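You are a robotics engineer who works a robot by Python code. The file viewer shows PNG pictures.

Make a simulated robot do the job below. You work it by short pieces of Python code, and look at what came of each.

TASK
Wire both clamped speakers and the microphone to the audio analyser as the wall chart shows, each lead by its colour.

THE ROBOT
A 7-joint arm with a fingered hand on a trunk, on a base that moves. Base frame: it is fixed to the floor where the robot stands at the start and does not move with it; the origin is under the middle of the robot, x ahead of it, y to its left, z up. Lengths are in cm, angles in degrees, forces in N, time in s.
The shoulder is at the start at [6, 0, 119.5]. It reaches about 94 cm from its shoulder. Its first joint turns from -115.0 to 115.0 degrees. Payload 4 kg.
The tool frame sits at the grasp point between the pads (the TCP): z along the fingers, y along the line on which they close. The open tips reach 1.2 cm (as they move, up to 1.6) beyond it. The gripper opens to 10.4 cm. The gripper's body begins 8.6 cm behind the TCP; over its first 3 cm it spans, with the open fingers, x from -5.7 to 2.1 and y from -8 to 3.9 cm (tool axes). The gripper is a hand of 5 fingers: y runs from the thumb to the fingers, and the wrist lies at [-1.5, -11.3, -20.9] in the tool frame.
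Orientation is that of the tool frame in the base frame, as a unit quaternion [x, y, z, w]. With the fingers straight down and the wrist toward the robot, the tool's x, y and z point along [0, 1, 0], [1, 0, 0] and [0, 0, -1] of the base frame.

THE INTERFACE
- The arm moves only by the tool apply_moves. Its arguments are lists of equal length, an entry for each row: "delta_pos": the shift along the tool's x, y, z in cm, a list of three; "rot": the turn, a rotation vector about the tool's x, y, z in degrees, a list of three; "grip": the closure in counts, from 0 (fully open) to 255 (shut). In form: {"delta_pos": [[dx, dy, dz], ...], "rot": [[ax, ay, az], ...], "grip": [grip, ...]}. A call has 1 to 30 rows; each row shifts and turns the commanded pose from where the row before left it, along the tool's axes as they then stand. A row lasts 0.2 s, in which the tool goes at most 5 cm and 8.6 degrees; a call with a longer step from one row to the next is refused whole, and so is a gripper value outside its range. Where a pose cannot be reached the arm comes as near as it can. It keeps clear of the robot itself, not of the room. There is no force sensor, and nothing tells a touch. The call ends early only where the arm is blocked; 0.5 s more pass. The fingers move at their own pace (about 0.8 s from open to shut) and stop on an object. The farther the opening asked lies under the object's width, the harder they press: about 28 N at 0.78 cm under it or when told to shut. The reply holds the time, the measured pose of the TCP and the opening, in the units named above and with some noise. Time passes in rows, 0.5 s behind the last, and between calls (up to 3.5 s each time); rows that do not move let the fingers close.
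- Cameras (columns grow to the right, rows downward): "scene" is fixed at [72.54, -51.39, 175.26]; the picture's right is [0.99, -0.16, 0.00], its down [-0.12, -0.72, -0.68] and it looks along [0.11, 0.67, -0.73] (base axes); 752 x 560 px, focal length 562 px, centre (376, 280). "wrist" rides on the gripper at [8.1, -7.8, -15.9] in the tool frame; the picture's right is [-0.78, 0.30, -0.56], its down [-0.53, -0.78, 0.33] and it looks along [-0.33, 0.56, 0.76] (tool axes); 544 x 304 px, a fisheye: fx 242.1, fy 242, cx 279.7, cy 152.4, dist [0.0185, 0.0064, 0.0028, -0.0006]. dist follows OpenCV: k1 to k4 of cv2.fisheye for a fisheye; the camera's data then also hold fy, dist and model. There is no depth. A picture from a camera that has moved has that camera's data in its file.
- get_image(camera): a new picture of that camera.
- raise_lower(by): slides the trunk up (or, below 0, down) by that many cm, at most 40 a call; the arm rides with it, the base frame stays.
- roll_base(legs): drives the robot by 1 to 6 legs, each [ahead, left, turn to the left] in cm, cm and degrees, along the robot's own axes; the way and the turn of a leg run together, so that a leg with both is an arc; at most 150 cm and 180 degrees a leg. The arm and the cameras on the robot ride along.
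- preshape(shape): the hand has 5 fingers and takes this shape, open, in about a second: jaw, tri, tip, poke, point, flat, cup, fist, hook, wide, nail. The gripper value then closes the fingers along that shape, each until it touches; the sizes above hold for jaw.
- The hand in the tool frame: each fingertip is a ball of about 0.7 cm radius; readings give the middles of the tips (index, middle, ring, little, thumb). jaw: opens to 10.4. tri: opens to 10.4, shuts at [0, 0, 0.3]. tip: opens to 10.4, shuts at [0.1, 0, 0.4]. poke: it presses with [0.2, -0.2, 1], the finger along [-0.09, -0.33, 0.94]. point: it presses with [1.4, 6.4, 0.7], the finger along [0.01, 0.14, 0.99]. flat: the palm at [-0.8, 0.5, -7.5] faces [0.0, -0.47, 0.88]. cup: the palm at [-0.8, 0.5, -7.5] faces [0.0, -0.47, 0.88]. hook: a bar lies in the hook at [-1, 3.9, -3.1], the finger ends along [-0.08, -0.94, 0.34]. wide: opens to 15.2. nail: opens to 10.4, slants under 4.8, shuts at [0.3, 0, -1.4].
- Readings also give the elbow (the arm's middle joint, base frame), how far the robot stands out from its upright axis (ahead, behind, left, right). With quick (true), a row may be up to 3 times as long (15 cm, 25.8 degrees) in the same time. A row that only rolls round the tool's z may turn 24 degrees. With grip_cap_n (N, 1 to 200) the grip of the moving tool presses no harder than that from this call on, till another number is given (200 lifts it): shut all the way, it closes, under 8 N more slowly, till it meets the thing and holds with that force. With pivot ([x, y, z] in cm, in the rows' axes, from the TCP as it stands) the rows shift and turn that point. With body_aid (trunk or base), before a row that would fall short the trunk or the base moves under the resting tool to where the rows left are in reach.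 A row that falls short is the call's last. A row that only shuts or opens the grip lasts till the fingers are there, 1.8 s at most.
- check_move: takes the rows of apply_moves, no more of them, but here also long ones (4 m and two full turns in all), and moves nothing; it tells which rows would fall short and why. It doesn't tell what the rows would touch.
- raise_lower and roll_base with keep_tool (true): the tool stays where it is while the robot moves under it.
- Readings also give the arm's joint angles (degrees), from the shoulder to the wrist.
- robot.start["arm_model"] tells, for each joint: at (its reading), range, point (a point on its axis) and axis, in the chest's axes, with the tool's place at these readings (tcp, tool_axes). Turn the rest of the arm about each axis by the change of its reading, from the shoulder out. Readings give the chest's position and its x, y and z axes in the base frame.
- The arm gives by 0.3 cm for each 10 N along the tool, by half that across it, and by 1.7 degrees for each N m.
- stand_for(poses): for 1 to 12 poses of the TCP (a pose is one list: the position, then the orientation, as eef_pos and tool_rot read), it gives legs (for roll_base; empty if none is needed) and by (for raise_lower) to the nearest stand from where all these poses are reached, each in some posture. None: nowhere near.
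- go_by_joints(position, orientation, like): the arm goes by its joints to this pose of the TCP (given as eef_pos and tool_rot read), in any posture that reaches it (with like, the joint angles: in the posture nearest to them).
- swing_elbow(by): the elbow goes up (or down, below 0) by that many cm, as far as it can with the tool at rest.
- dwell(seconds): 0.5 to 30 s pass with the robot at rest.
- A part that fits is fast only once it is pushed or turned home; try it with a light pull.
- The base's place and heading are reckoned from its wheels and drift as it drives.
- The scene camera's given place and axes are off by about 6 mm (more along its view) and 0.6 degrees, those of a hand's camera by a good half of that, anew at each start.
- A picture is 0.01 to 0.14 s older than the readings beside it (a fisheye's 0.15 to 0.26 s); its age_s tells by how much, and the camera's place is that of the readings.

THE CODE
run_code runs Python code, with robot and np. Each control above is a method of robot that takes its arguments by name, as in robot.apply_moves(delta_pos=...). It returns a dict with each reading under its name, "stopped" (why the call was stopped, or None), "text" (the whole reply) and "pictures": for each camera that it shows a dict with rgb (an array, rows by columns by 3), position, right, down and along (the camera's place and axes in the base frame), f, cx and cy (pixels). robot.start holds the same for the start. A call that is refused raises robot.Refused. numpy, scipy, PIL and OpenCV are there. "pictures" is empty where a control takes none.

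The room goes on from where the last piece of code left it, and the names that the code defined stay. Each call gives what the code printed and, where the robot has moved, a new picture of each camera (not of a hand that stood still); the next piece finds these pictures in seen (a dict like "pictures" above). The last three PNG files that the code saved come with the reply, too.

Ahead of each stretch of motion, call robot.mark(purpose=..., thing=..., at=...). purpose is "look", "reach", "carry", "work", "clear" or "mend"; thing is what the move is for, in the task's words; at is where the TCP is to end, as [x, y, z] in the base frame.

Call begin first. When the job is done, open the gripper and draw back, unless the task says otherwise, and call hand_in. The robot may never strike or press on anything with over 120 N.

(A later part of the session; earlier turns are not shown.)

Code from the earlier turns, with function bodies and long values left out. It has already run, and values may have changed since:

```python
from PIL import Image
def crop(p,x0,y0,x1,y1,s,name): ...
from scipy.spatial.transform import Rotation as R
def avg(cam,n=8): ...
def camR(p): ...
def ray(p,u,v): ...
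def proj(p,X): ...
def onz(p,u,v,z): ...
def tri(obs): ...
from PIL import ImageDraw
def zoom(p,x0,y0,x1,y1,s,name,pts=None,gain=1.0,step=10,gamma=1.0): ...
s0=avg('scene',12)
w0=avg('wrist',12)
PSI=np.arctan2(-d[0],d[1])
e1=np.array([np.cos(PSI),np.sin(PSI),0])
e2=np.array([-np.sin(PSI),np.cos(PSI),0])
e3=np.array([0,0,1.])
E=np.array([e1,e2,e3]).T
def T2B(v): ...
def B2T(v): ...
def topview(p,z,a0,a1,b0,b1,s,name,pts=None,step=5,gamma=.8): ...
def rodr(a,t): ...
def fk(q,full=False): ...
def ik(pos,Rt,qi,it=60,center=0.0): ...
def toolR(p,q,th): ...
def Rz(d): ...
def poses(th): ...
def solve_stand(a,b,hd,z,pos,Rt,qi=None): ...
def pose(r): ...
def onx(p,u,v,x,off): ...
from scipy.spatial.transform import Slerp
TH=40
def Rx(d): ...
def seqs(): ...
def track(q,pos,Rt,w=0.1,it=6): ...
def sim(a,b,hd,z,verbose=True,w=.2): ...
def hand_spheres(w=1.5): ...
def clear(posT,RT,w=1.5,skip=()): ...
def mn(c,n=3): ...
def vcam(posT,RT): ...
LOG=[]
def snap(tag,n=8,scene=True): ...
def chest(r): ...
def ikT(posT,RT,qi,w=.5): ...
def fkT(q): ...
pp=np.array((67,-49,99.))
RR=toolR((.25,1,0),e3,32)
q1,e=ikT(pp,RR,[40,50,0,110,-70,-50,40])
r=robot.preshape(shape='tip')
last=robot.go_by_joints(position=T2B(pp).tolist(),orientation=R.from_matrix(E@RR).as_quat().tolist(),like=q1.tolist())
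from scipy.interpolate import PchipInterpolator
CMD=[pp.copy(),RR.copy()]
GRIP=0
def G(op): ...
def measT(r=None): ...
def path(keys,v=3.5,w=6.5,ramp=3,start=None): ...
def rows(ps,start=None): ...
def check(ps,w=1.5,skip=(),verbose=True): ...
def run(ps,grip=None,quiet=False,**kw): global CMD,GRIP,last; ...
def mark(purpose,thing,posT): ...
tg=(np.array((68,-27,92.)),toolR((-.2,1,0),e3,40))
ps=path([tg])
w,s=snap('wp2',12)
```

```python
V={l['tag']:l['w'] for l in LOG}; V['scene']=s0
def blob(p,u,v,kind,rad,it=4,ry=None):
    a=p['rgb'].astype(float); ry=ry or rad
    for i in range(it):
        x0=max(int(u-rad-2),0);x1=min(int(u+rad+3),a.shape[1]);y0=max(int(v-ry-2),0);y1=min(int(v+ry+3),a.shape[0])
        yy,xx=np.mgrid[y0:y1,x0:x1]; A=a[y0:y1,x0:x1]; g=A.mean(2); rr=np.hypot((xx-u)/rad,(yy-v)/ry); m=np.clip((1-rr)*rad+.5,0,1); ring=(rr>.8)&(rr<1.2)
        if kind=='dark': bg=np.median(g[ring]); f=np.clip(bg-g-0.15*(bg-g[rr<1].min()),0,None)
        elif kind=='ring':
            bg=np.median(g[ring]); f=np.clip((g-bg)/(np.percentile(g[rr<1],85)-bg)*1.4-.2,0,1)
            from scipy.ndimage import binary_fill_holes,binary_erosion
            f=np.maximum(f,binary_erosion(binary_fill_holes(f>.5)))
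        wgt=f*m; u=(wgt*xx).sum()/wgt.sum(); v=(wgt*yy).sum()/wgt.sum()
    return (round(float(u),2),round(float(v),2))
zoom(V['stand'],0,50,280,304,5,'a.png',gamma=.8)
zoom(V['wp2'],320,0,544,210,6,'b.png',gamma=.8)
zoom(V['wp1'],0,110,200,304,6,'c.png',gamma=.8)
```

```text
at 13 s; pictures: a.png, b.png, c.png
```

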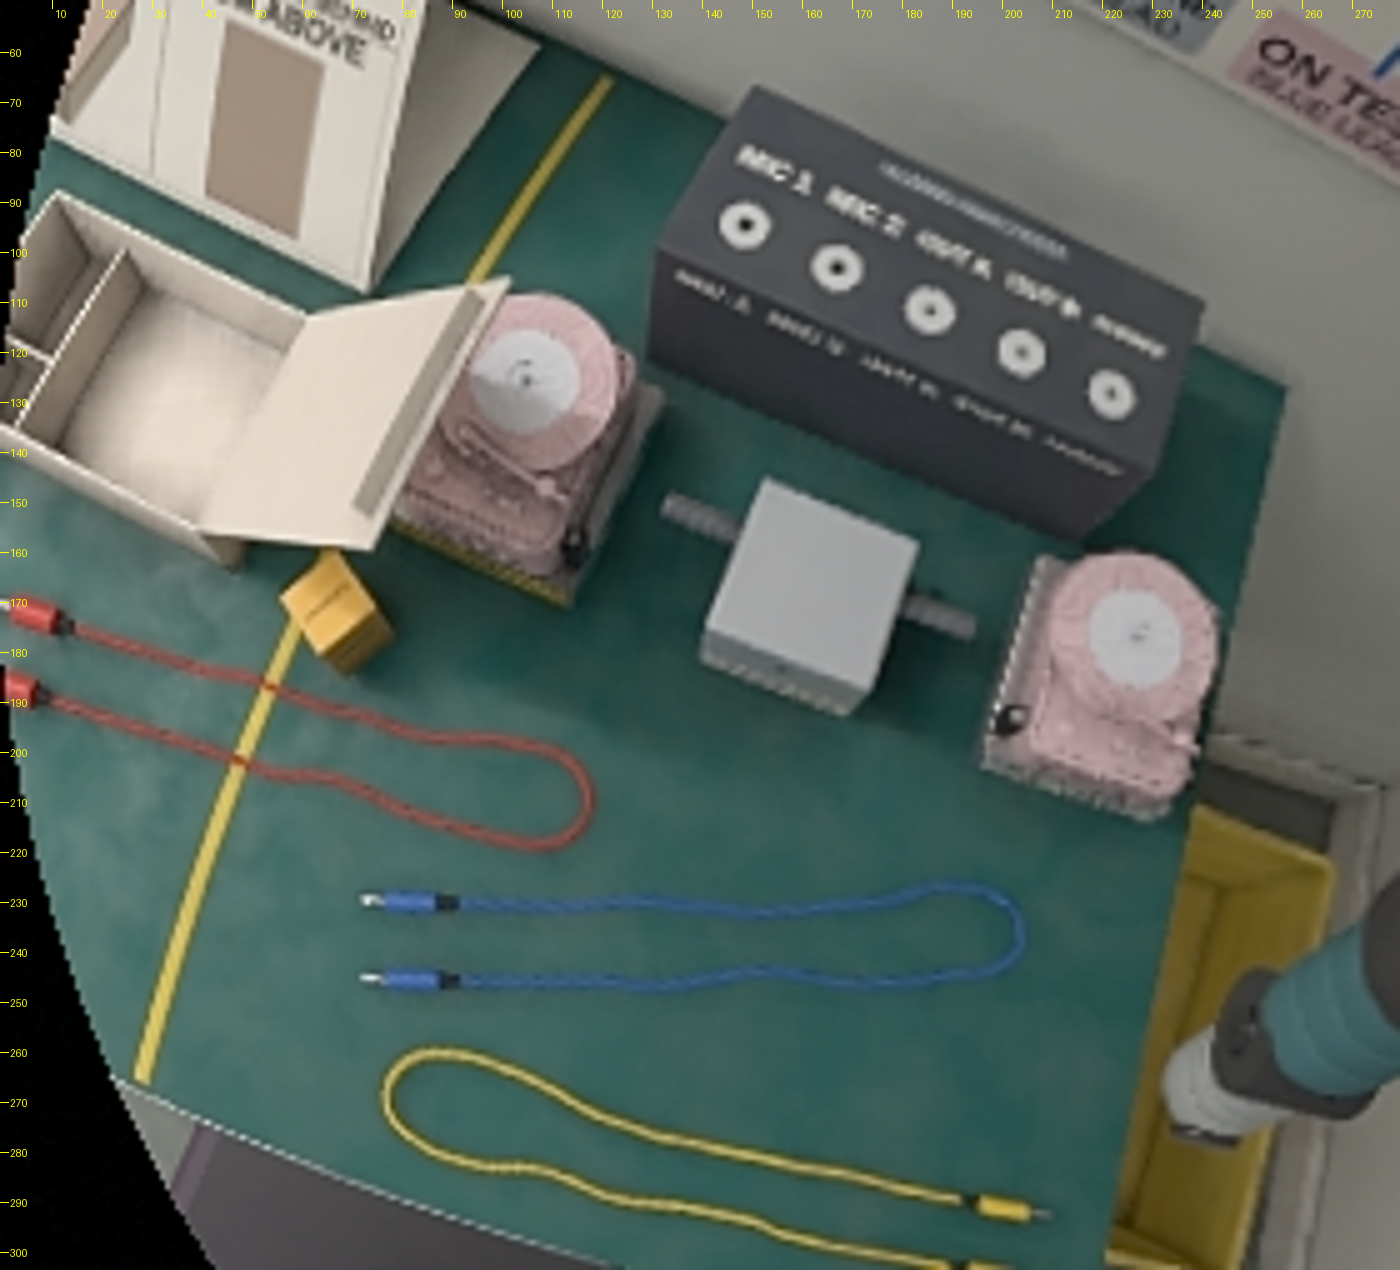

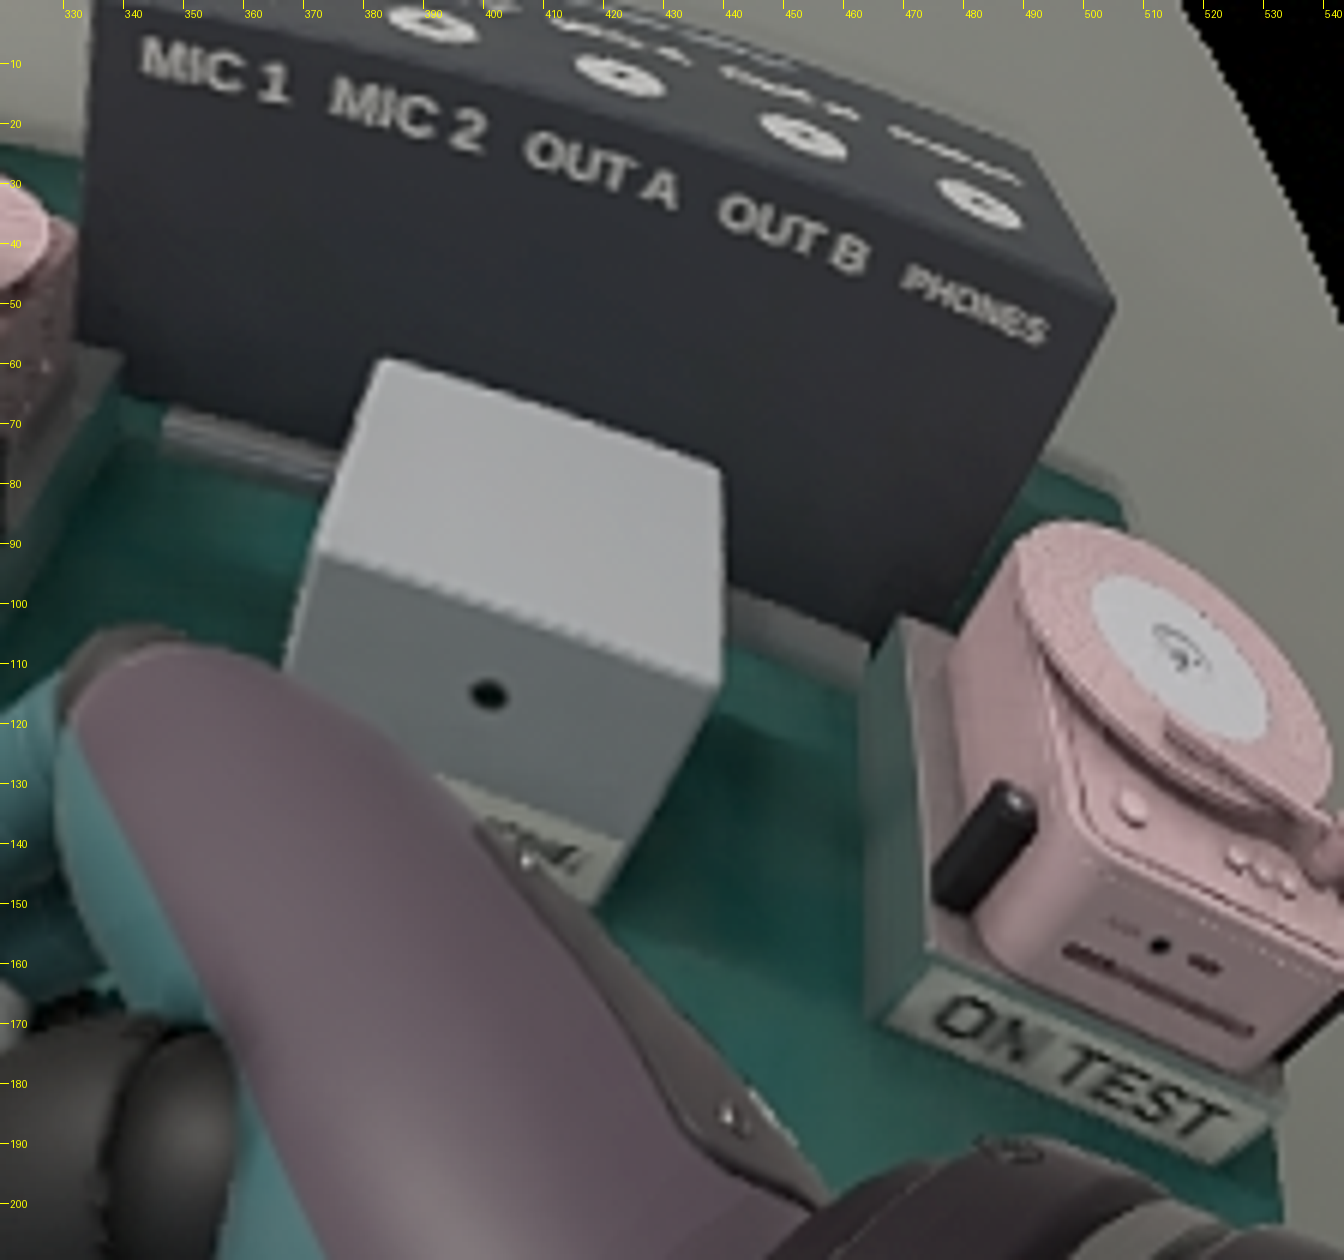

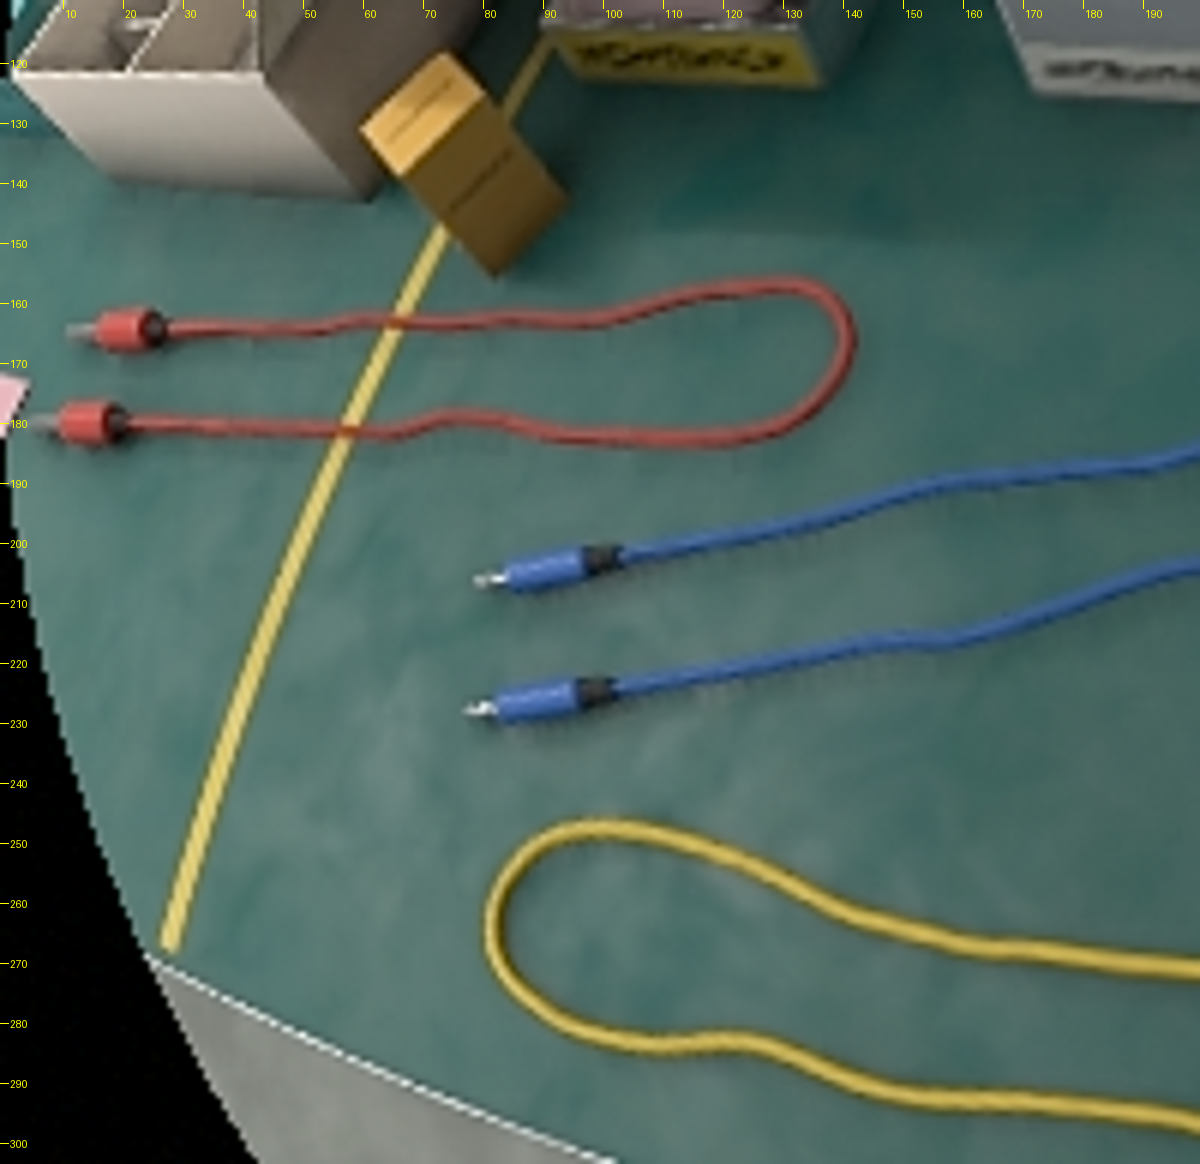

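```python
from scipy.optimize import least_squares
OB={'scene':{'S1':(443.3,236.7),'S2':(461.3,249.3),'S3':(480,262.3),'S4':(499.6,276),'S5':(520.3,290.4),'mic':(415.4,331),'ref':(357.2,279.5),'tst':(476.6,380.7),
 'B1':(295.2,360.4),'B2':(305.8,347),'Y2':(392.7,485.8),'R1':(245.5,279),'R2':(258.1,270.3),'yl':(221,351.3),'ylf':(433.3,221.5),'yr1':(286.7,310.3),'yr2':(301.5,301),
 'mTL':(401.5,312.3),'mTR':(431.7,337.2),'mBR':(429.2,358),'mBL':(400.3,333.7),'mTLb':(430.3,291.7),'mTRb':(460.6,315.5),'aTLf':(421.5,235.5),'aTRb':(560.6,280.8),'aTRf':(524.5,309),'aTLb':(457.3,213.2),
 'oL':(314.2,277.6),'oF':(316.6,289.2),'oR':(333.6,286.8),'oB':(331.2,275.1),'hinge':(303.9,259.4),'gFR':(306.1,280.6),'lidB':(383.8,217.8),'lidF':(339.6,242.4),'tdisc':(508,354)},
'stand':{'S1':(148.5,94.5),'S2':(166.9,103.1),'S3':(185.5,111.7),'S4':(203.7,120.1),'S5':(221.7,128.3),'B2':(81.5,229.9),'B1':(81.5,245.3),'Y2':(200.3,291.1),'R2':(6.5,172.3),'yl':(27.7,266.1),'ylf':(120.7,65.3),'yr1':(47.5,201.7),'yr2':(53.1,186.7),
 'mTLb':(152.5,144.9),'mTRb':(183.3,158.1),'mTL':(140.7,173.9),'mTR':(173.1,187.3),'mBR':(168.7,192.7),'mBL':(139.3,181.3),'aTLf':(130.9,98.5),'aTLb':(150.1,66.3),'aTRb':(240.7,109.9),'aTRf':(230.9,142.9),'tBR':(257.1,126.7),
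 'oL':(55.5,169.5),'oF':(65.3,179.1),'oR':(75.3,170.7),'lidF':(74.1,159.3),'lidB':(101.7,104.9),'hinge':(39.1,155.7),'tdisc':(227.1,176.3)},
'wp1':{'S1':(160.3,18.5),'S2':(183.3,16.7),'S3':(208.3,15.7),'S4':(234.5,15.5),'S5':(261.9,16.3),'mic':(187.3,106.9),'tst':(287.5,109.9),'ref':(99.5,103.5),
 'mTLb':(175.9,66.1),'mTRb':(221.7,66.3),'mTL':(160.9,96.5),'mTR':(210.9,97.7),'mBR':(215.7,127.5),'mBL':(171.7,125.3),'aTLf':(139.5,26.9),'aTRf':(280.7,24.9),'aTRb':(282.5,3.5),'tBR':(321.9,43.3),'lidB':(92.1,14.7),'tdisc':(293.1,69.3),
 'B2':(90.2,204.7),'B1':(89.2,226.3),'yl':(27.5,268),'yr1':(57.3,181.5),'yr2':(65.3,163.2),'R2':(20.5,164.3),'R1':(14.2,180),'oL':(59.5,130.7),'oF':(66,139.2),'oR':(80.5,124.8),'oB':(73.7,118.2),'hinge':(43.3,122),'gFR':(61.2,143.2)},
'wp2':{'S3':(422.8,12),'S4':(453.3,22.2),'S5':(482.7,33.5),'mic':(401,115.3),'tst':(512.8,157),'mTLb':(382.7,59),'mTRb':(439.8,77.3),'mTL':(372.3,90.8),'mTR':(439.8,113.7),'aTRf':(505.7,49.7),'aTRb':(491.2,24.7),'tdisc':(516.3,109.2),
 'ref':(270.5,73.3),'B2':(230.7,203.5),'B1':(222.5,234.1),'yr1':(181.5,153.9),'yr2':(197.1,133.3),'oL':(204.9,90.7),'oF':(214.7,104.3),'oR':(238.5,92.1),'oB':(227.7,80.1),'hinge':(182.7,73.1),'gFR':(195.5,106.9)}}
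for v in OB:
    for k,q in OB[v].items():
        if k[0]=='S':
            rad={'scene':(9,7),'stand':(7.5,7.5),'wp1':(9.5,5),'wp2':(11,7)}[v]
            n=blob(V[v],*q,'ring',rad[0],ry=rad[1])
            if v!='wp2': OB[v][k]=n
            print(v,k,q,n)
        elif k in('mic','ref','tst'):
            n=blob(V[v],*q,'dark',4.5 if k=='mic' else (2.2 if v in('scene','wp1') else 2.8)); print(v,k,q,n); OB[v][k]=n
GOOD=lambda k:k[0]=='S' or k in('mic','ref','tst')
def adj(p,c):
    q=dict(p); M_=camR(p); q['position']=p['position']+M_@c[:3]; M2=M_@R.from_rotvec(np.radians(c[3:6])).as_matrix(); q['right'],q['down'],q['along']=M2.T
    if len(c)>6:
        q['f']=p['f']*(1+c[6]); q['cx']=p['cx']+c[7]; q['cy']=p['cy']+c[8]
        if 'fy' in p:q['fy']=p['fy']*(1+c[6])
    return q
CW=np.zeros(9);CS=np.zeros(9); PTS={}; DV={}
def BA(verbose=True,sf=.002,sc=.5,spos=.04,srot=.06):
    global CW,CS
    names=sorted({k for v in OB for k in OB[v] if sum(k in OB[u] for u in OB)>1}); wv=[v for v in OB if v!='scene']
    X0=np.array([PTS[k] if k in PTS else B2T(tri([(V[v],*OB[v][k]) for v in OB if k in OB[v]])[0]) for k in names])
    idx={v:[i for i,k in enumerate(names) if k in OB[v]] for v in OB}; uv={v:np.array([OB[v][names[i]] for i in idx[v]]) for v in OB}
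    sg={v:np.array([.2 if GOOD(names[i]) else .45 for i in idx[v]])[:,None] for v in OB}
    def cams(x):
        c={'scene':adj(V['scene'],x[9:18])}
        for j,v in enumerate(wv): c[v]=adj(adj(V[v],x[18+6*j:24+6*j]),x[:9])
        return c
    n0=18+6*len(wv)
    def f(x):
        X=x[n0:].reshape(-1,3)@E.T; c=cams(x)
        r=[((proj(c[v],X[idx[v]])-uv[v])/sg[v]).ravel() for v in OB]
        r=[np.sign(a)*np.sqrt(2*4*(np.sqrt(1+a*a/4)-1)+1e-12) for a in r]
        r+=[x[:9]/np.array([.35]*6+[sf,sc,sc]),x[9:18]/np.array([1.2]*3+[.8]*3+[sf,sc,sc]),x[18:n0]/np.tile([spos]*3+[srot]*3,len(wv))]
        return np.concatenate(r)
    x0=np.r_[CW,CS,np.concatenate([DV.get(v,np.zeros(6)) for v in wv]),X0.ravel()]
    s=least_squares(f,x0,x_scale='jac'); x=s.x; CW=x[:9];CS=x[9:18]
    for j,v in enumerate(wv): DV[v]=x[18+6*j:24+6*j]
    sd=np.sqrt(np.diag(np.linalg.inv(s.jac.T@s.jac))); X=x[n0:].reshape(-1,3)
    for k,p in zip(names,X): PTS[k]=p
    c=cams(x)
    print('cost',2*s.cost,len(s.fun)-len(x)); print('CW',CW,'f%',CW[6]*100,sd[:6]); print('CS',CS,'f%',CS[6]*100)
    for v in OB:
        e=proj(c[v],X[idx[v]]@E.T)-uv[v]; print(v,'rms',np.sqrt((e**2).mean()).round(2),DV.get(v),[(names[i],q.round(1).tolist()) for i,q in zip(idx[v],e) if np.linalg.norm(q)>.8])
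    if verbose:
        for k,p,d in zip(names,X,sd[n0:].reshape(-1,3)):
            if verbose==True or GOOD(k): print(k,p,d)
BA()
```

```text
scene S1 (443.3, 236.7) (443.24, 236.8)
scene S2 (461.3, 249.3) (461.22, 249.38)
scene S3 (480, 262.3) (479.98, 262.43)
scene S4 (499.6, 276) (499.7, 276.15)
scene S5 (520.3, 290.4) (520.27, 290.6)
scene mic (415.4, 331) (415.65, 331.23)
scene ref (357.2, 279.5) (356.99, 280.28)
scene tst (476.6, 380.7) (476.68, 381.04)
stand S1 (148.5, 94.5) (148.44, 94.6)
stand S2 (166.9, 103.1) (166.96, 103.08)
stand S3 (185.5, 111.7) (185.53, 111.64)
stand S4 (203.7, 120.1) (203.87, 120.01)
stand S5 (221.7, 128.3) (221.75, 128.4)
wp1 S1 (160.3, 18.5) (160.31, 18.35)
wp1 S2 (183.3, 16.7) (183.4, 16.71)
wp1 S3 (208.3, 15.7) (208.33, 15.7)
wp1 S4 (234.5, 15.5) (234.66, 15.51)
wp1 S5 (261.9, 16.3) (261.8, 16.28)
wp1 mic (187.3, 106.9) (187.4, 107.15)
wp1 tst (287.5, 109.9) (287.66, 110.08)
wp1 ref (99.5, 103.5) (99.59, 103.69)
wp2 S3 (422.8, 12) (423.75, 11.15)
wp2 S4 (453.3, 22.2) (454.01, 21.06)
wp2 S5 (482.7, 33.5) (483.09, 32.5)
wp2 mic (401, 115.3) (401.03, 115.42)
wp2 tst (512.8, 157) (512.79, 157.19)
wp2 ref (270.5, 73.3) (270.42, 73.21)
cost 79.28072283936116 135
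CW [ 0.12 -0.07  0.17 -0.4   0.2  -0.14 -0.   -0.17 -0.1 ] f% -0.11353601402285655 [0.21 0.19 0.17 0.14 0.18 0.18]
CS [-0.3  -1.    0.49  0.26 -0.67 -0.49  0.    0.03  0.05] f% 0.057592931279196354
scene rms 0.21 None []
stand rms 0.37 [-0.    0.01 -0.01 -0.01 -0.03 -0.01] [('oF', [-2.2, 0.5])]
wp1 rms 0.22 [ 0.01  0.    0.02  0.    0.03 -0.  ] [('aTRf', [-0.7, -0.5])]
wp2 rms 0.19 [-0.01 -0.01 -0.01 -0.    0.01  0.01] []
B1 [ 64.18 -22.23  85.82] [0.23 0.19 0.28]
B2 [ 67.5  -21.11  85.99] [0.25 0.2  0.28]
R1 [68.08  2.32 86.24] [0.31 0.41 0.37]
R2 [71.68  2.88 86.22] [0.31 0.25 0.28]
S1 [101.   -24.42  97.69] [0.35 0.25 0.21]
S2 [101.1  -29.39  97.67] [0.34 0.26 0.21]
S3 [101.19 -34.36  97.68] [0.33 0.28 0.21]
S4 [101.31 -39.34  97.66] [0.32 0.3  0.22]
S5 [101.35 -44.33  97.69] [0.31 0.32 0.22]
Y2 [ 61.96 -53.18  86.05] [0.22 0.26 0.33]
aTLb [108.91 -20.81  97.36] [0.5  0.31 0.41]
aTLf [ 98.01 -21.18  97.63] [0.37 0.25 0.24]
aTRb [109.29 -47.63  97.55] [0.36 0.36 0.25]
aTRf [ 98.55 -47.79  97.62] [0.31 0.33 0.24]
gFR [78.29 -6.04 85.43] [0.37 0.41 0.41]
hinge [78.32 -6.25 92.05] [0.31 0.21 0.22]
lidB [ 90.22 -18.29 104.77] [0.32 0.22 0.2 ]
lidF [ 78.53 -19.15 105.97] [0.28 0.23 0.27]
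mBL [ 84.16 -30.47  85.49] [0.3  0.25 0.3 ]
mBR [ 84.28 -38.61  85.61] [0.29 0.27 0.31]
mTL [ 84.28 -30.52  92.23] [0.29 0.23 0.23]
mTLb [ 92.05 -30.32  92.32] [0.32 0.25 0.23]
mTR [ 84.32 -38.74  92.38] [0.27 0.25 0.23]
mTRb [ 92.13 -38.62  92.41] [0.3  0.28 0.24]
mic [ 84.15 -34.63  90.27] [0.28 0.24 0.22]
oB [ 80.77 -12.24  90.44] [0.35 0.29 0.3 ]
oF [ 76.17 -13.63  90.39] [0.29 0.22 0.24]
oL [ 77.43 -11.02  90.85] [0.3  0.21 0.23]
oR [ 79.11 -15.38  90.58] [0.3  0.21 0.23]
ref [ 83.78 -17.3   90.9 ] [0.31 0.21 0.22]
tBR [115.63 -58.52  85.19] [0.51 0.46 0.41]
tdisc [ 91.73 -50.64  92.96] [0.28 0.32 0.25]
tst [ 84.36 -50.14  90.88] [0.25 0.29 0.24]
yl [ 54.27 -10.85  85.56] [0.23 0.21 0.26]
ylf [113.86  -9.6   84.9 ] [0.66 0.41 0.66]
yr1 [ 70.26 -10.41  85.34] [0.28 0.22 0.27]
yr2 [ 74.07 -10.28  85.45] [0.29 0.22 0.27]
at 13 s; pictures: none, as the robot has not moved
```

```python
def setframe(dpsi):
    global PSI,e1,e2,E,CMD
    Eo=E.copy(); PSI+=np.radians(dpsi)
    e1=np.array([np.cos(PSI),np.sin(PSI),0]); e2=np.array([-np.sin(PSI),np.cos(PSI),0]); E=np.array([e1,e2,e3]).T
    Q=E.T@Eo; CMD=[Q@CMD[0],Q@CMD[1]]
    for k in PTS: PTS[k]=Q@PTS[k]
setframe(1.05)
del OB['stand']['oF']
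LEVEL=[(['yl','ylf','tBR','gFR','mBL','mBR'],.08),(['S1','S2','S3','S4','S5','aTLb','aTLf','aTRb','aTRf'],.03),(['mTL','mTR','mTLb','mTRb'],.04),(['B1','B2','Y2'],.04),(['ref','tst'],.03)]
TOOLOBS=[]
def BA(verbose=True,sf=.002,sc=.5,spos=.04,srot=.06):
    global CW,CS
    names=sorted({k for v in OB for k in OB[v] if sum(k in OB[u] for u in OB)>1}); wv=[v for v in OB if v!='scene']
    X0=np.array([PTS[k] if k in PTS else B2T(tri([(V[v],*OB[v][k]) for v in OB if k in OB[v]])[0]) for k in names])
    idx={v:[i for i,k in enumerate(names) if k in OB[v]] for v in OB}; uv={v:np.array([OB[v][names[i]] for i in idx[v]]) for v in OB}
    sg={v:np.array([.2 if GOOD(names[i]) else .4 for i in idx[v]])[:,None] for v in OB}
    lv=[([names.index(k) for k in g],s_) for g,s_ in LEVEL]; si=[names.index('S%d'%i) for i in range(1,6)]
    def cams(x):
        c={'scene':adj(V['scene'],x[9:18])}
        for j,v in enumerate(wv): c[v]=adj(adj(V[v],x[18+6*j:24+6*j]),x[:9])
        return c
    n0=18+6*len(wv)
    def f(x):
        XT=x[n0:].reshape(-1,3); X=XT@E.T; c=cams(x)
        r=[((proj(c[v],X[idx[v]])-uv[v])/sg[v]).ravel() for v in OB]
        r=[np.sign(a)*np.sqrt(2*4*(np.sqrt(1+a*a/4)-1)+1e-12) for a in r]
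        r+=[x[:9]/np.array([.35]*6+[sf,sc,sc]),x[9:18]/np.array([1.2]*3+[.8]*3+[sf,sc,sc]),x[18:n0]/np.tile([spos]*3+[srot]*3,len(wv))]
        r+=[(XT[g,2]-XT[g,2].mean())/s_ for g,s_ in lv]+[(np.diff(XT[si],2,axis=0)/.01).ravel()]
        cw=adj(WC0,x[:9])
        for Xt,q,s_ in TOOLOBS: r.append((proj(cw,Xt)-q)/s_)
        return np.concatenate(r)
    x0=np.r_[CW,CS,np.concatenate([DV.get(v,np.zeros(6)) for v in wv]),X0.ravel()]
    s=least_squares(f,x0,x_scale='jac'); x=s.x; CW=x[:9];CS=x[9:18]
    for j,v in enumerate(wv): DV[v]=x[18+6*j:24+6*j]
    sd=np.sqrt(np.diag(np.linalg.inv(s.jac.T@s.jac))); X=x[n0:].reshape(-1,3)
    for k,p in zip(names,X): PTS[k]=p
    c=cams(x)
    print('cost',2*s.cost,len(s.fun)-len(x)); print('CW',CW,'f%',CW[6]*100,sd[:6]); print('CS',CS,'f%',CS[6]*100)
    for v in OB:
        e=proj(c[v],X[idx[v]]@E.T)-uv[v]; print(v,'rms',np.sqrt((e**2).mean()).round(2),DV.get(v),[(names[i],q.round(1).tolist()) for i,q in zip(idx[v],e) if np.linalg.norm(q)>.8])
    if verbose:
        for k,p,d in zip(names,X,sd[n0:].reshape(-1,3)):
            if verbose==True or GOOD(k): print(k,p,d)
# nominal mount from logged data
ms=[];mr=[]
for l in LOG:
    p_,R_=pose(l['r']); ms.append((l['w']['position']-p_)@R_); mr.append(R_.T@camR(l['w'])); print(l['tag'],ms[-1],np.degrees(R.from_matrix(mr[0].T@mr[-1]).as_rotvec()))
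ps_=[robot.get_image(camera='wrist')['pictures']['wrist'] for i in range(5)]
for p_ in ps_: print(p_['position'],p_['along'].round(4).tolist(),p_['age_s'])
CAMP=np.mean(ms,0); CAMR=R.from_matrix(mr).mean().as_matrix()
WC0=dict(w0); WC0['position']=CAMP; WC0['right'],WC0['down'],WC0['along']=CAMR.T
print(proj(adj(WC0,CW),np.array(last['fingertips'])[[0,4]]))
BA()
zoom(V['wp2'],200,160,320,250,11,'a.png',gamma=.8,pts=proj(adj(WC0,CW),np.array(last['fingertips'])[[0,4]]))
```

```text
start [  8.07  -7.91 -16.06] [0. 0. 0.]
stand [  8.02  -7.71 -15.97] [ 0.19 -0.1  -0.09]
wp1 [  8.08  -7.97 -15.79] [ 0.27  0.07 -0.01]
wp2 [  8.14  -7.75 -15.87] [ 0.21  0.01 -0.07]
[ 69.08   4.69 109.41] [0.2458, 0.5534, -0.7958] 0.181
[ 69.08   4.69 109.41] [0.2458, 0.5534, -0.7958] 0.181
[ 69.08   4.69 109.41] [0.2458, 0.5534, -0.7958] 0.181
[ 69.08   4.69 109.41] [0.2458, 0.5534, -0.7958] 0.181
[ 69.08   4.69 109.41] [0.2458, 0.5534, -0.7958] 0.181
[[275.76 183.89]
 [266.63 210.58]]
cost 85.86697683563033 166
CW [ 0.1  -0.09  0.18 -0.35  0.21 -0.19 -0.   -0.14  0.02] f% -0.142392268491478 [0.21 0.19 0.16 0.12 0.15 0.16]
CS [-0.23 -0.79  0.48  0.4  -0.71 -0.6   0.    0.02  0.07] f% 0.06680814325789805
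scene rms 0.21 None []
stand rms 0.28 [-0.    0.01 -0.01 -0.02 -0.02  0.01] [('mTL', [0.2, 1.0])]
wp1 rms 0.22 [ 0.01  0.    0.02  0.02  0.02 -0.01] [('aTRf', [-0.7, -0.6])]
wp2 rms 0.2 [-0.01 -0.01 -0.01 -0.01  0.01 -0.  ] []
B1 [ 63.78 -23.43  85.94] [0.23 0.17 0.23]
B2 [ 67.15 -22.28  85.95] [0.24 0.18 0.23]
R1 [68.12  1.13 86.24] [0.3  0.36 0.34]
R2 [71.73  1.6  86.23] [0.3  0.23 0.26]
S1 [100.58 -26.2   97.74] [0.34 0.24 0.19]
S2 [100.58 -31.18  97.74] [0.32 0.25 0.19]
S3 [100.58 -36.16  97.74] [0.31 0.27 0.19]
S4 [100.58 -41.14  97.74] [0.3  0.29 0.19]
S5 [100.58 -46.13  97.74] [0.3  0.31 0.19]
Y2 [ 61.07 -54.3   85.95] [0.2  0.25 0.24]
aTLb [108.28 -22.88  97.73] [0.38 0.26 0.19]
aTLf [ 97.59 -22.95  97.73] [0.34 0.23 0.19]
aTRb [108.35 -49.57  97.72] [0.33 0.35 0.19]
aTRf [ 97.66 -49.53  97.73] [0.29 0.31 0.19]
gFR [78.15 -7.48 85.51] [0.31 0.22 0.24]
hinge [78.2  -7.65 92.09] [0.3  0.19 0.21]
lidB [ 89.87 -19.91 104.82] [0.31 0.21 0.18]
lidF [ 78.19 -20.55 105.96] [0.27 0.21 0.24]
mBL [ 83.64 -31.96  85.51] [0.28 0.23 0.24]
mBR [ 83.67 -40.09  85.53] [0.27 0.25 0.24]
mTL [ 83.65 -32.05  92.37] [0.27 0.22 0.2 ]
mTLb [ 91.5  -31.96  92.39] [0.3  0.24 0.2 ]
mTR [ 83.66 -40.24  92.4 ] [0.26 0.25 0.2 ]
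mTRb [ 91.5  -40.25  92.41] [0.29 0.27 0.2 ]
mic [ 83.55 -36.13  90.31] [0.27 0.23 0.2 ]
oB [ 80.56 -13.68  90.47] [0.33 0.27 0.27]
oF [ 75.78 -15.12  90.58] [0.31 0.29 0.3 ]
oL [ 77.23 -12.4   90.88] [0.29 0.19 0.21]
oR [ 78.84 -16.79  90.61] [0.29 0.2  0.22]
ref [ 83.48 -18.78  90.93] [0.29 0.2  0.2 ]
tBR [114.37 -60.5   85.49] [0.41 0.43 0.24]
tdisc [ 90.84 -52.28  93.02] [0.27 0.31 0.21]
tst [ 83.48 -51.65  90.92] [0.24 0.28 0.2 ]
yl [ 54.09 -11.81  85.52] [0.22 0.18 0.23]
ylf [113.29 -11.9   85.5 ] [0.46 0.27 0.24]
yr1 [ 70.08 -11.67  85.36] [0.27 0.2  0.25]
yr2 [ 73.89 -11.6   85.48] [0.28 0.2  0.25]
at 13 s; pictures: a.png
```

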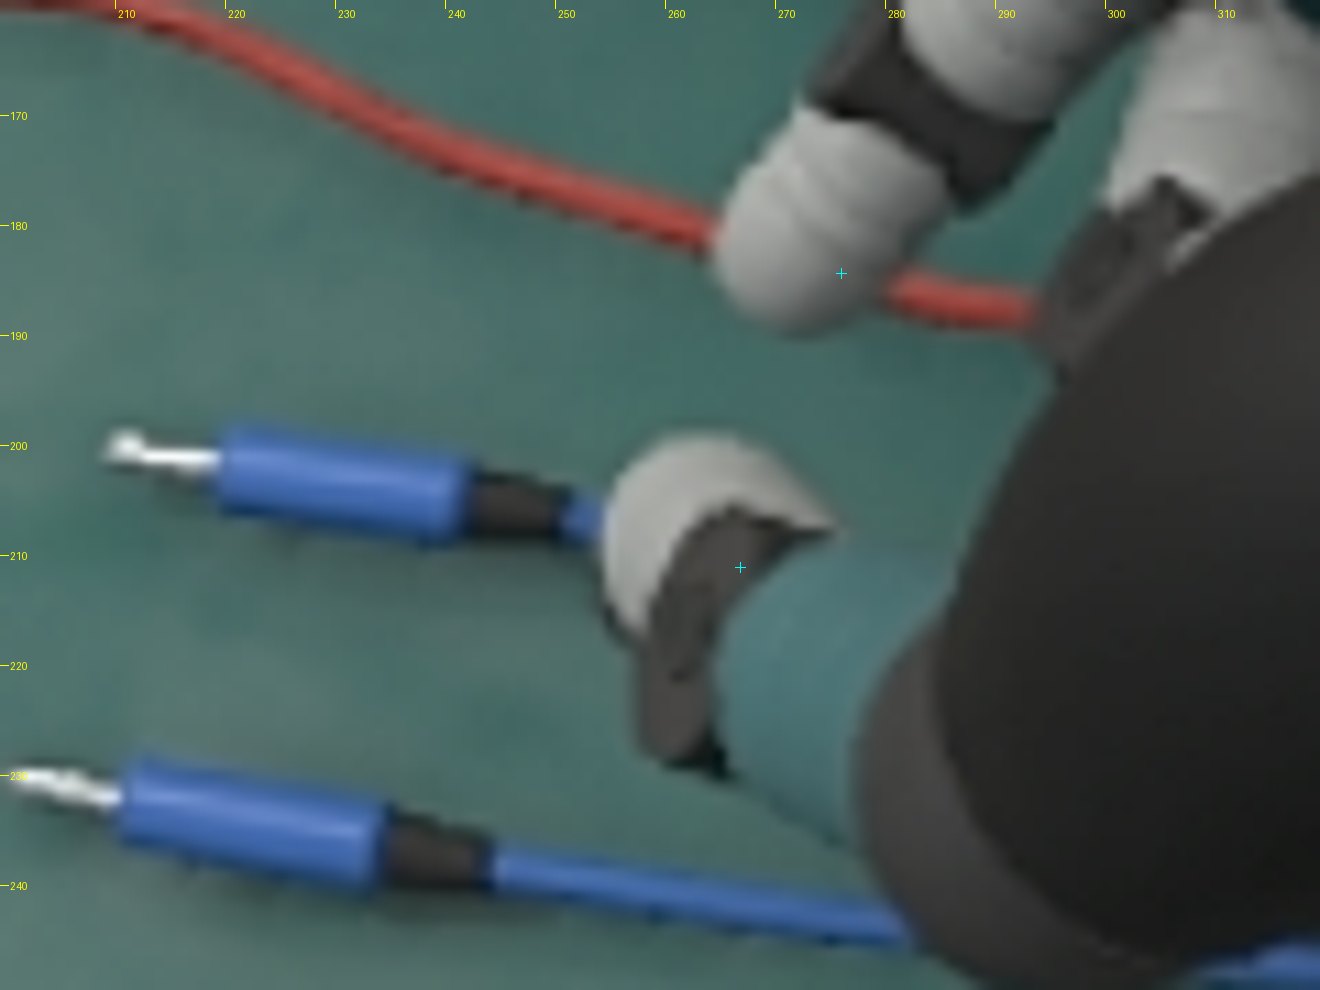

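```python
def circ(im,x0,y0,s,c,r_):
    d=ImageDraw.Draw(im); X=(c[0]-x0+.5)*s;Y=(c[1]-y0+.5)*s; d.ellipse([X-r_*s,Y-r_*s,X+r_*s,Y+r_*s],outline=(255,0,255))
ftA=np.array([[0.09,5.78,0.15],[0,-6.04,.2]]); ftB=np.array([[0.08,1.16,0.25],[0.09,-1.34,0.14]])
TOOLOBS=[(ftB[0],np.array([272.3,182]),.6),(ftB[1],np.array([263,207.5]),.6),(ftA[0],np.array([288,139.5]),.8),(ftA[1],np.array([242.5,266.5]),1.5)]
BA(verbose='g')
cw=adj(WC0,CW); print(proj(cw,ftA),proj(cw,ftB))
ims=[]
for v,ft,box in[('wp1',ftA,(265,115,325,175)),('wp1',ftA,(220,235,280,295)),('wp2',ftB,(240,165,300,225))]:
    im=zoom(V[v],*box,8,None,gamma=.8)
    for X in ft: circ(im,box[0],box[1],8,proj(cw,X),242*.7/np.linalg.norm(X-cw['position']))
    ims.append(np.array(im))
Image.fromarray(np.hstack(ims)).save('a.png')
```

```text
cost 92.9714297567843 174
CW [ 0.36  0.14  0.15 -0.36  0.35 -0.05 -0.   -0.12  0.11] f% -0.10470847695766615 [0.04 0.06 0.13 0.12 0.12 0.12]
CS [-0.34 -0.5  -0.02  0.41 -0.51 -0.5   0.    0.05  0.06] f% 0.05206417833173139
scene rms 0.22 None []
stand rms 0.28 [-0.02  0.01 -0.   -0.03 -0.04  0.02] [('mTL', [0.2, 1.0])]
wp1 rms 0.22 [ 0.04 -0.01  0.02  0.03  0.05  0.  ] [('aTRf', [-0.7, -0.5])]
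wp2 rms 0.2 [-0.03 -0.01 -0.01  0.   -0.01 -0.02] []
S1 [100.73 -26.56  97.56] [0.13 0.09 0.14]
S2 [100.71 -31.57  97.56] [0.12 0.09 0.14]
S3 [100.7  -36.57  97.56] [0.12 0.09 0.14]
S4 [100.69 -41.58  97.57] [0.11 0.09 0.14]
S5 [100.67 -46.59  97.57] [0.11 0.1  0.14]
mic [ 83.57 -36.5   90.11] [0.1  0.06 0.15]
ref [ 83.56 -19.08  90.72] [0.13 0.1  0.15]
tst [ 83.47 -52.08  90.72] [0.09 0.07 0.14]
[[288.3  139.2 ]
 [242.64 265.82]] [[272.31 181.73]
 [263.05 208.29]]
at 13 s; pictures: a.png
```

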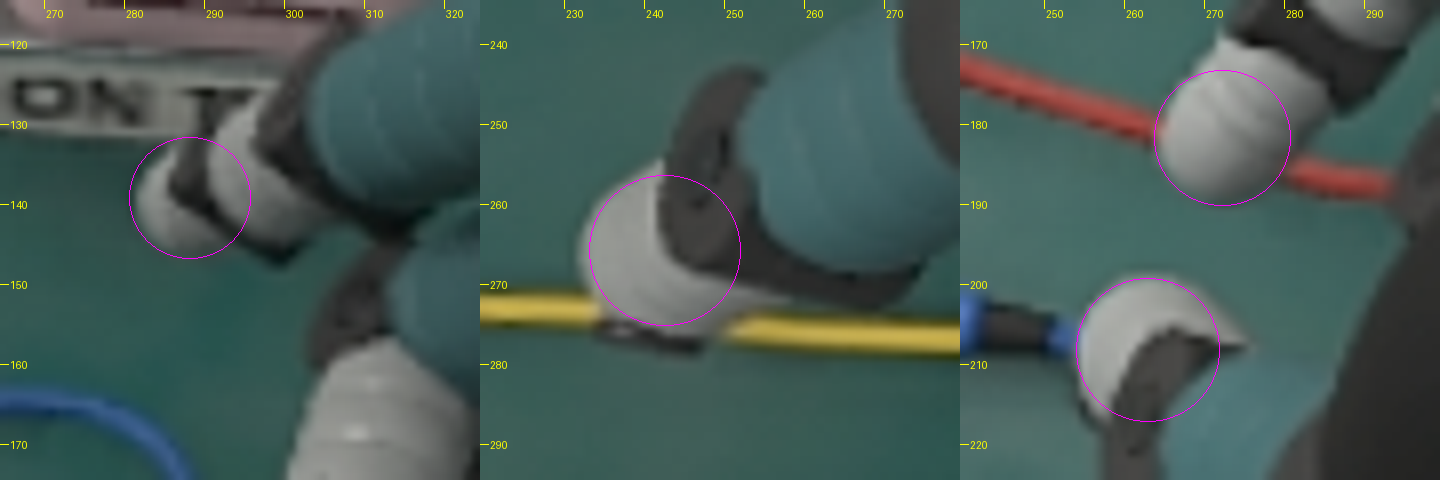

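```python
for k in PTS: print(k,PTS[k],end='; ')
print()
ZT=np.mean([PTS[k][2] for k in LEVEL[0][0]]); print('ZT',ZT)
def cw_(p): return adj(p,CW)
def cs_(p=None): return adj(p or s0,CS)
def onzT(p,uv,z): return B2T(onz(p,*uv,z))
def toolT(w):
    Rt_=camR(w)@CAMR.T; return B2T(w['position']-Rt_@CAMP),E.T@Rt_
print(toolT(V['wp2'])[0],CMD[0])
c=cw_(V['wp2']); zb=PTS['B2'][2]
for nm,pts in[('B2',[(209.3,199.8),(219.5,202),(241.8,205),(250.8,206.5)]),('B1',[(200.4,230),(210.6,232.2),(234,236.2),(244,238)])]:
    X=np.array([onzT(c,q,zb) for q in pts]); print(nm,X,np.linalg.norm(np.diff(X,axis=0),axis=1),np.degrees(np.arctan2(*(X[0]-X[3])[[1,0]])))
print('dia',np.linalg.norm(T2B(PTS['B2'])-c['position'])/242*8.2)
```

```text
B1 [ 63.76 -23.69  85.71]; B2 [ 67.15 -22.55  85.72]; R1 [68.22  1.   85.96]; R2 [71.83  1.43 85.98]; S1 [100.73 -26.56  97.56]; S2 [100.71 -31.57  97.56]; S3 [100.7  -36.57  97.56]; S4 [100.69 -41.58  97.57]; S5 [100.67 -46.59  97.57]; Y2 [ 60.93 -54.68  85.72]; aTLb [108.49 -23.25  97.56]; aTLf [ 97.73 -23.29  97.56]; aTRb [108.49 -50.07  97.55]; aTRf [ 97.72 -50.    97.55]; gFR [78.26 -7.7  85.26]; hinge [78.3  -7.88 91.87]; lidB [ 89.97 -20.2  104.67]; lidF [ 78.21 -20.83 105.84]; mBL [ 83.69 -32.31  85.27]; mBR [ 83.7  -40.47  85.29]; mTL [ 83.69 -32.4   92.17]; mTLb [ 91.58 -32.33  92.19]; mTR [ 83.67 -40.63  92.2 ]; mTRb [ 91.55 -40.66  92.21]; mic [ 83.57 -36.5   90.11]; oB [ 80.65 -13.94  90.25]; oF [ 75.84 -15.38  90.37]; oL [ 77.3  -12.65  90.67]; oR [ 78.9  -17.06  90.4 ]; ref [ 83.56 -19.08  90.72]; tBR [114.56 -61.11  85.24]; tdisc [ 90.86 -52.74  92.82]; tst [ 83.47 -52.08  90.72]; yl [ 54.07 -11.99  85.27]; ylf [113.59 -12.23  85.25]; yr1 [ 70.13 -11.9   85.12]; yr2 [ 73.96 -11.84  85.24]; 
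ZT 85.26399007136528
[ 67.63 -28.05  92.04] [ 67.49 -28.24  92.  ]
B2 [[ 66.4  -20.14  85.72]
 [ 66.74 -21.37  85.72]
 [ 67.6  -23.82  85.72]
 [ 67.89 -24.79  85.72]] [1.27 2.59 1.02] 107.79544006896081
B1 [[ 62.96 -21.35  85.72]
 [ 63.33 -22.5   85.72]
 [ 64.2  -24.95  85.72]
 [ 64.53 -25.96  85.72]] [1.21 2.6  1.07] 108.79563139069676
dia 0.9077334030110631
at 13 s; pictures: none, as the robot has not moved
```

```python
OBS={'table':((53.6,-61.1,70),(114.6,200,ZT)),'wall':((114.8,-200,0),(130,200,250)),'an':((97.7,-50.05,85),(108.5,-23.25,97.56)),
 'mic':((83.6,-40.65,85),(91.6,-32.3,92.2)),'ref':((83.5,-24.6,85),(95,-15.5,92.2)),'refd':((86.5,-24,85),(95,-15.5,93.6)),'refb':((83.2,-25.3,85),(96.5,-14.8,87.9)),
 'tst':((83.5,-57.6,85),(95,-48.5,92.2)),'tstd':((86.5,-57,85),(95,-48.5,93.6)),'tstb':((83.2,-58.3,85),(96.5,-47.8,87.9)),
 'orange':((75.8,-17.1,85),(80.7,-12.4,90.6)),'gift':((78.2,-7.9,85),(90,10,92)),'poster':((94,-6.5,85),(115,25,115))}
LID=[(78.2,90),(-7.9,91.9),(-20.6,105.4),(-18.3,106.3)]
PIN=np.array([0.085,-0.09,0.2])
def at_pinch(X,RT,pin=None): return (np.array(X,float)-RT@(PIN if pin is None else pin),RT)
def dirv(deg): return np.array([np.cos(np.radians(deg)),np.sin(np.radians(deg)),0])
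pd=dirv(107.8); RP=toolR(pd,e3,TH); gp=np.array([66.74,-21.37,0])-pd*1.4
hov=at_pinch(gp+e3*(ZT+2.6),RP)
ps=path([hov],v=2.5,ramp=2); check(ps,1.7)
mark('reach','blue lead plug',at_pinch(gp+e3*(ZT+.65),RP)[0])
run(ps,177)
w,s=snap('hovB2',10); V['hovB2']=w
c=cw_(w); tp,tR=toolT(w); print(tp-CMD[0]); ft=np.array(last['fingertips'])[[0,4]]; print(tp+ft@tR.T,gp)
pl=[T2B(gp+pd*t+e3*zb) for t in(2.67,1.4,0,-1.2,-2.2)]
zoom(w,200,150,320,250,10,'a.png',gamma=.8,pts=proj(c,pl))
```

```text
4 rows [('table', 1.7), ('orange', 6.8), ('mic', 10.1), ('ref', 10.6)] every row is in reach
fingertips at the last pose, as now bent (base frame): [[69.6, 18.3, 87.9], [71.6, 14.6, 91.1], [72.8, 13.2, 90.7], [73.7, 12.3, 90.5], [68.0, 16.3, 88.0]]
t 14.9 at [ 67.44 -22.67  87.88] err [ 0.13  0.19 -0.08] [ 0.08  0.11 -0.02] open 2.96 tips [0.02, 2.25, 0.4] [-0.02, -2.47, 0.26] q [33.5, 76.6, 10.7, 105.3, -100.1, -41.9, 54.5] trunk [34.27, -2.43, 129.34]
[ 0.23  0.18 -0.02]
[[ 69.6  -21.73  87.65]
 [ 65.14 -23.29  87.73]] [ 67.17 -22.7    0.  ]
at 15 s; pictures: scene, wrist, a.png
```

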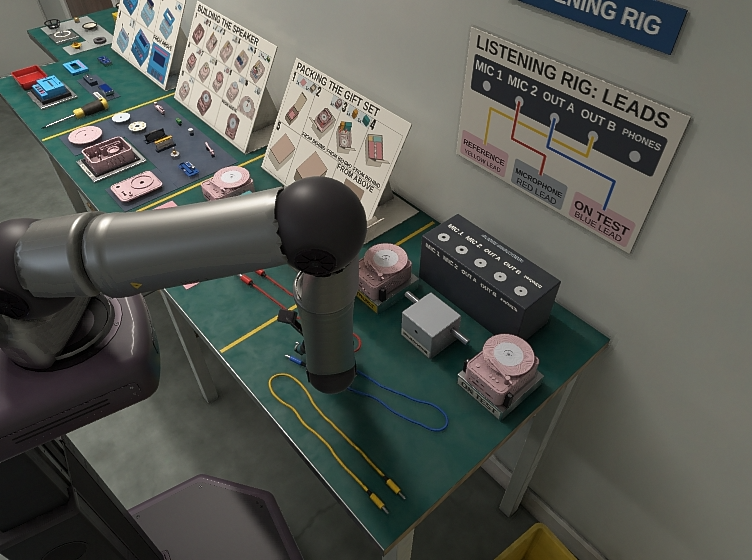

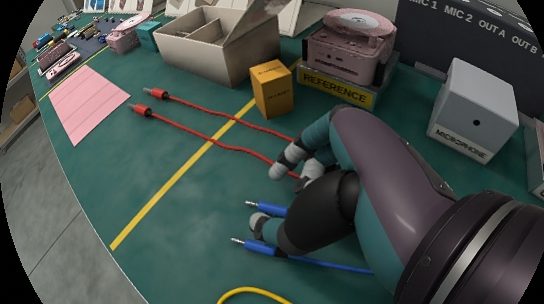

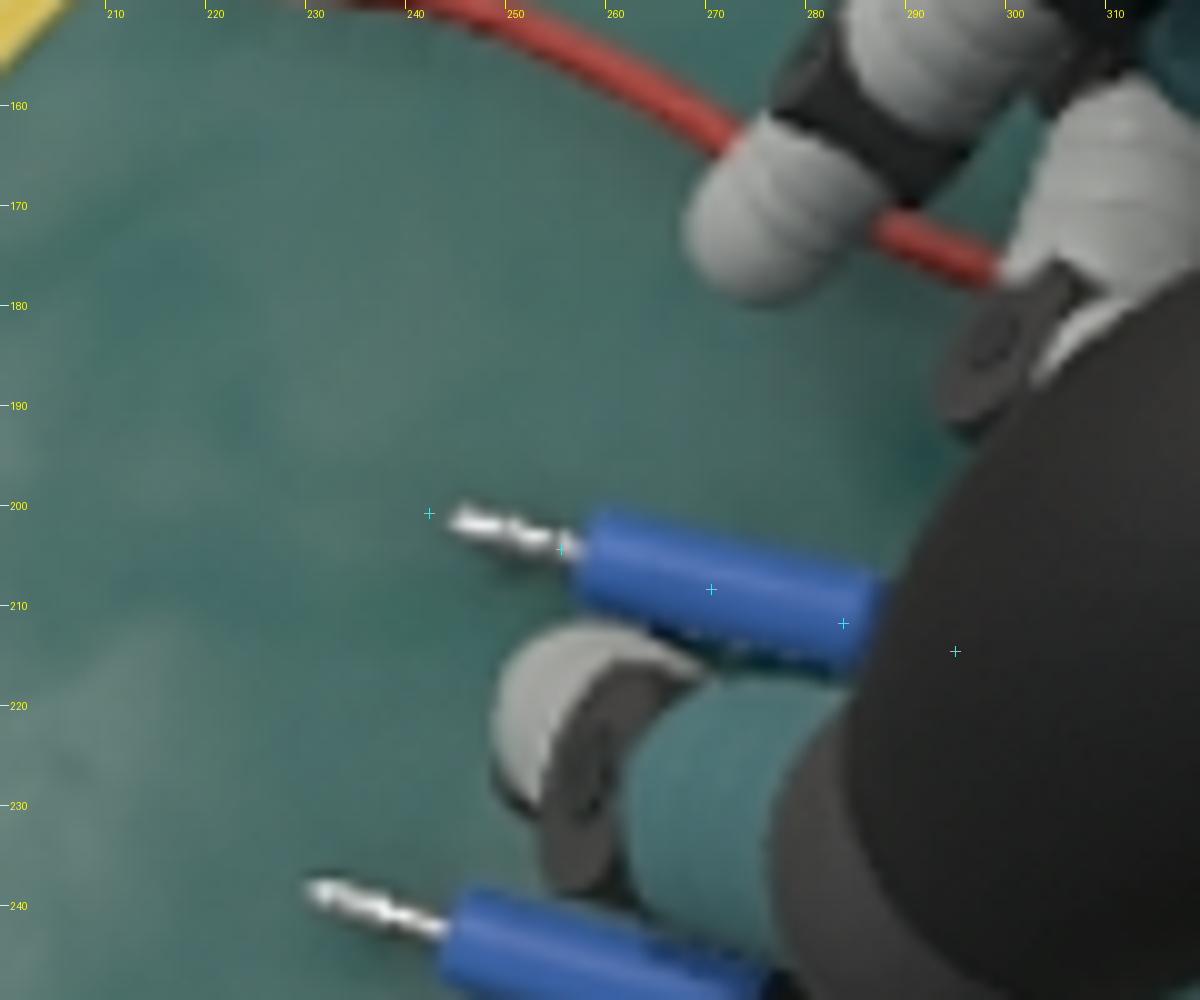

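```python
w_old=w
rr=robot.get_image(camera='wrist'); print({k:v for k,v in rr.items() if k!='pictures'})
w=avg('wrist',10); print(w['position']-w_old['position'],w['age_s'],toolT(w)[0]-CMD[0])
c=cw_(w)
a=zoom(w,220,150,320,250,7,None,gamma=.8,pts=proj(c,pl)); b=zoom(w_old,220,150,320,250,7,None,gamma=.8,pts=proj(cw_(w_old),pl))
Image.fromarray(np.hstack([a,b])).save('a.png')
print(np.abs(w['rgb'].astype(float)-w_old['rgb']).mean(), np.abs(seen['wrist']['rgb'].astype(float)-w_old['rgb']).mean(), seen['wrist']['position']-w_old['position'])
```

```text
{'stopped': None, 'text': 'taken', 'taken': ''}
[0. 0. 0.] 0.17 [ 0.23  0.18 -0.02]
0.27072852167182665 2.617231843395253 [-0. -0. -0.]
at 15 s; pictures: a.png
```

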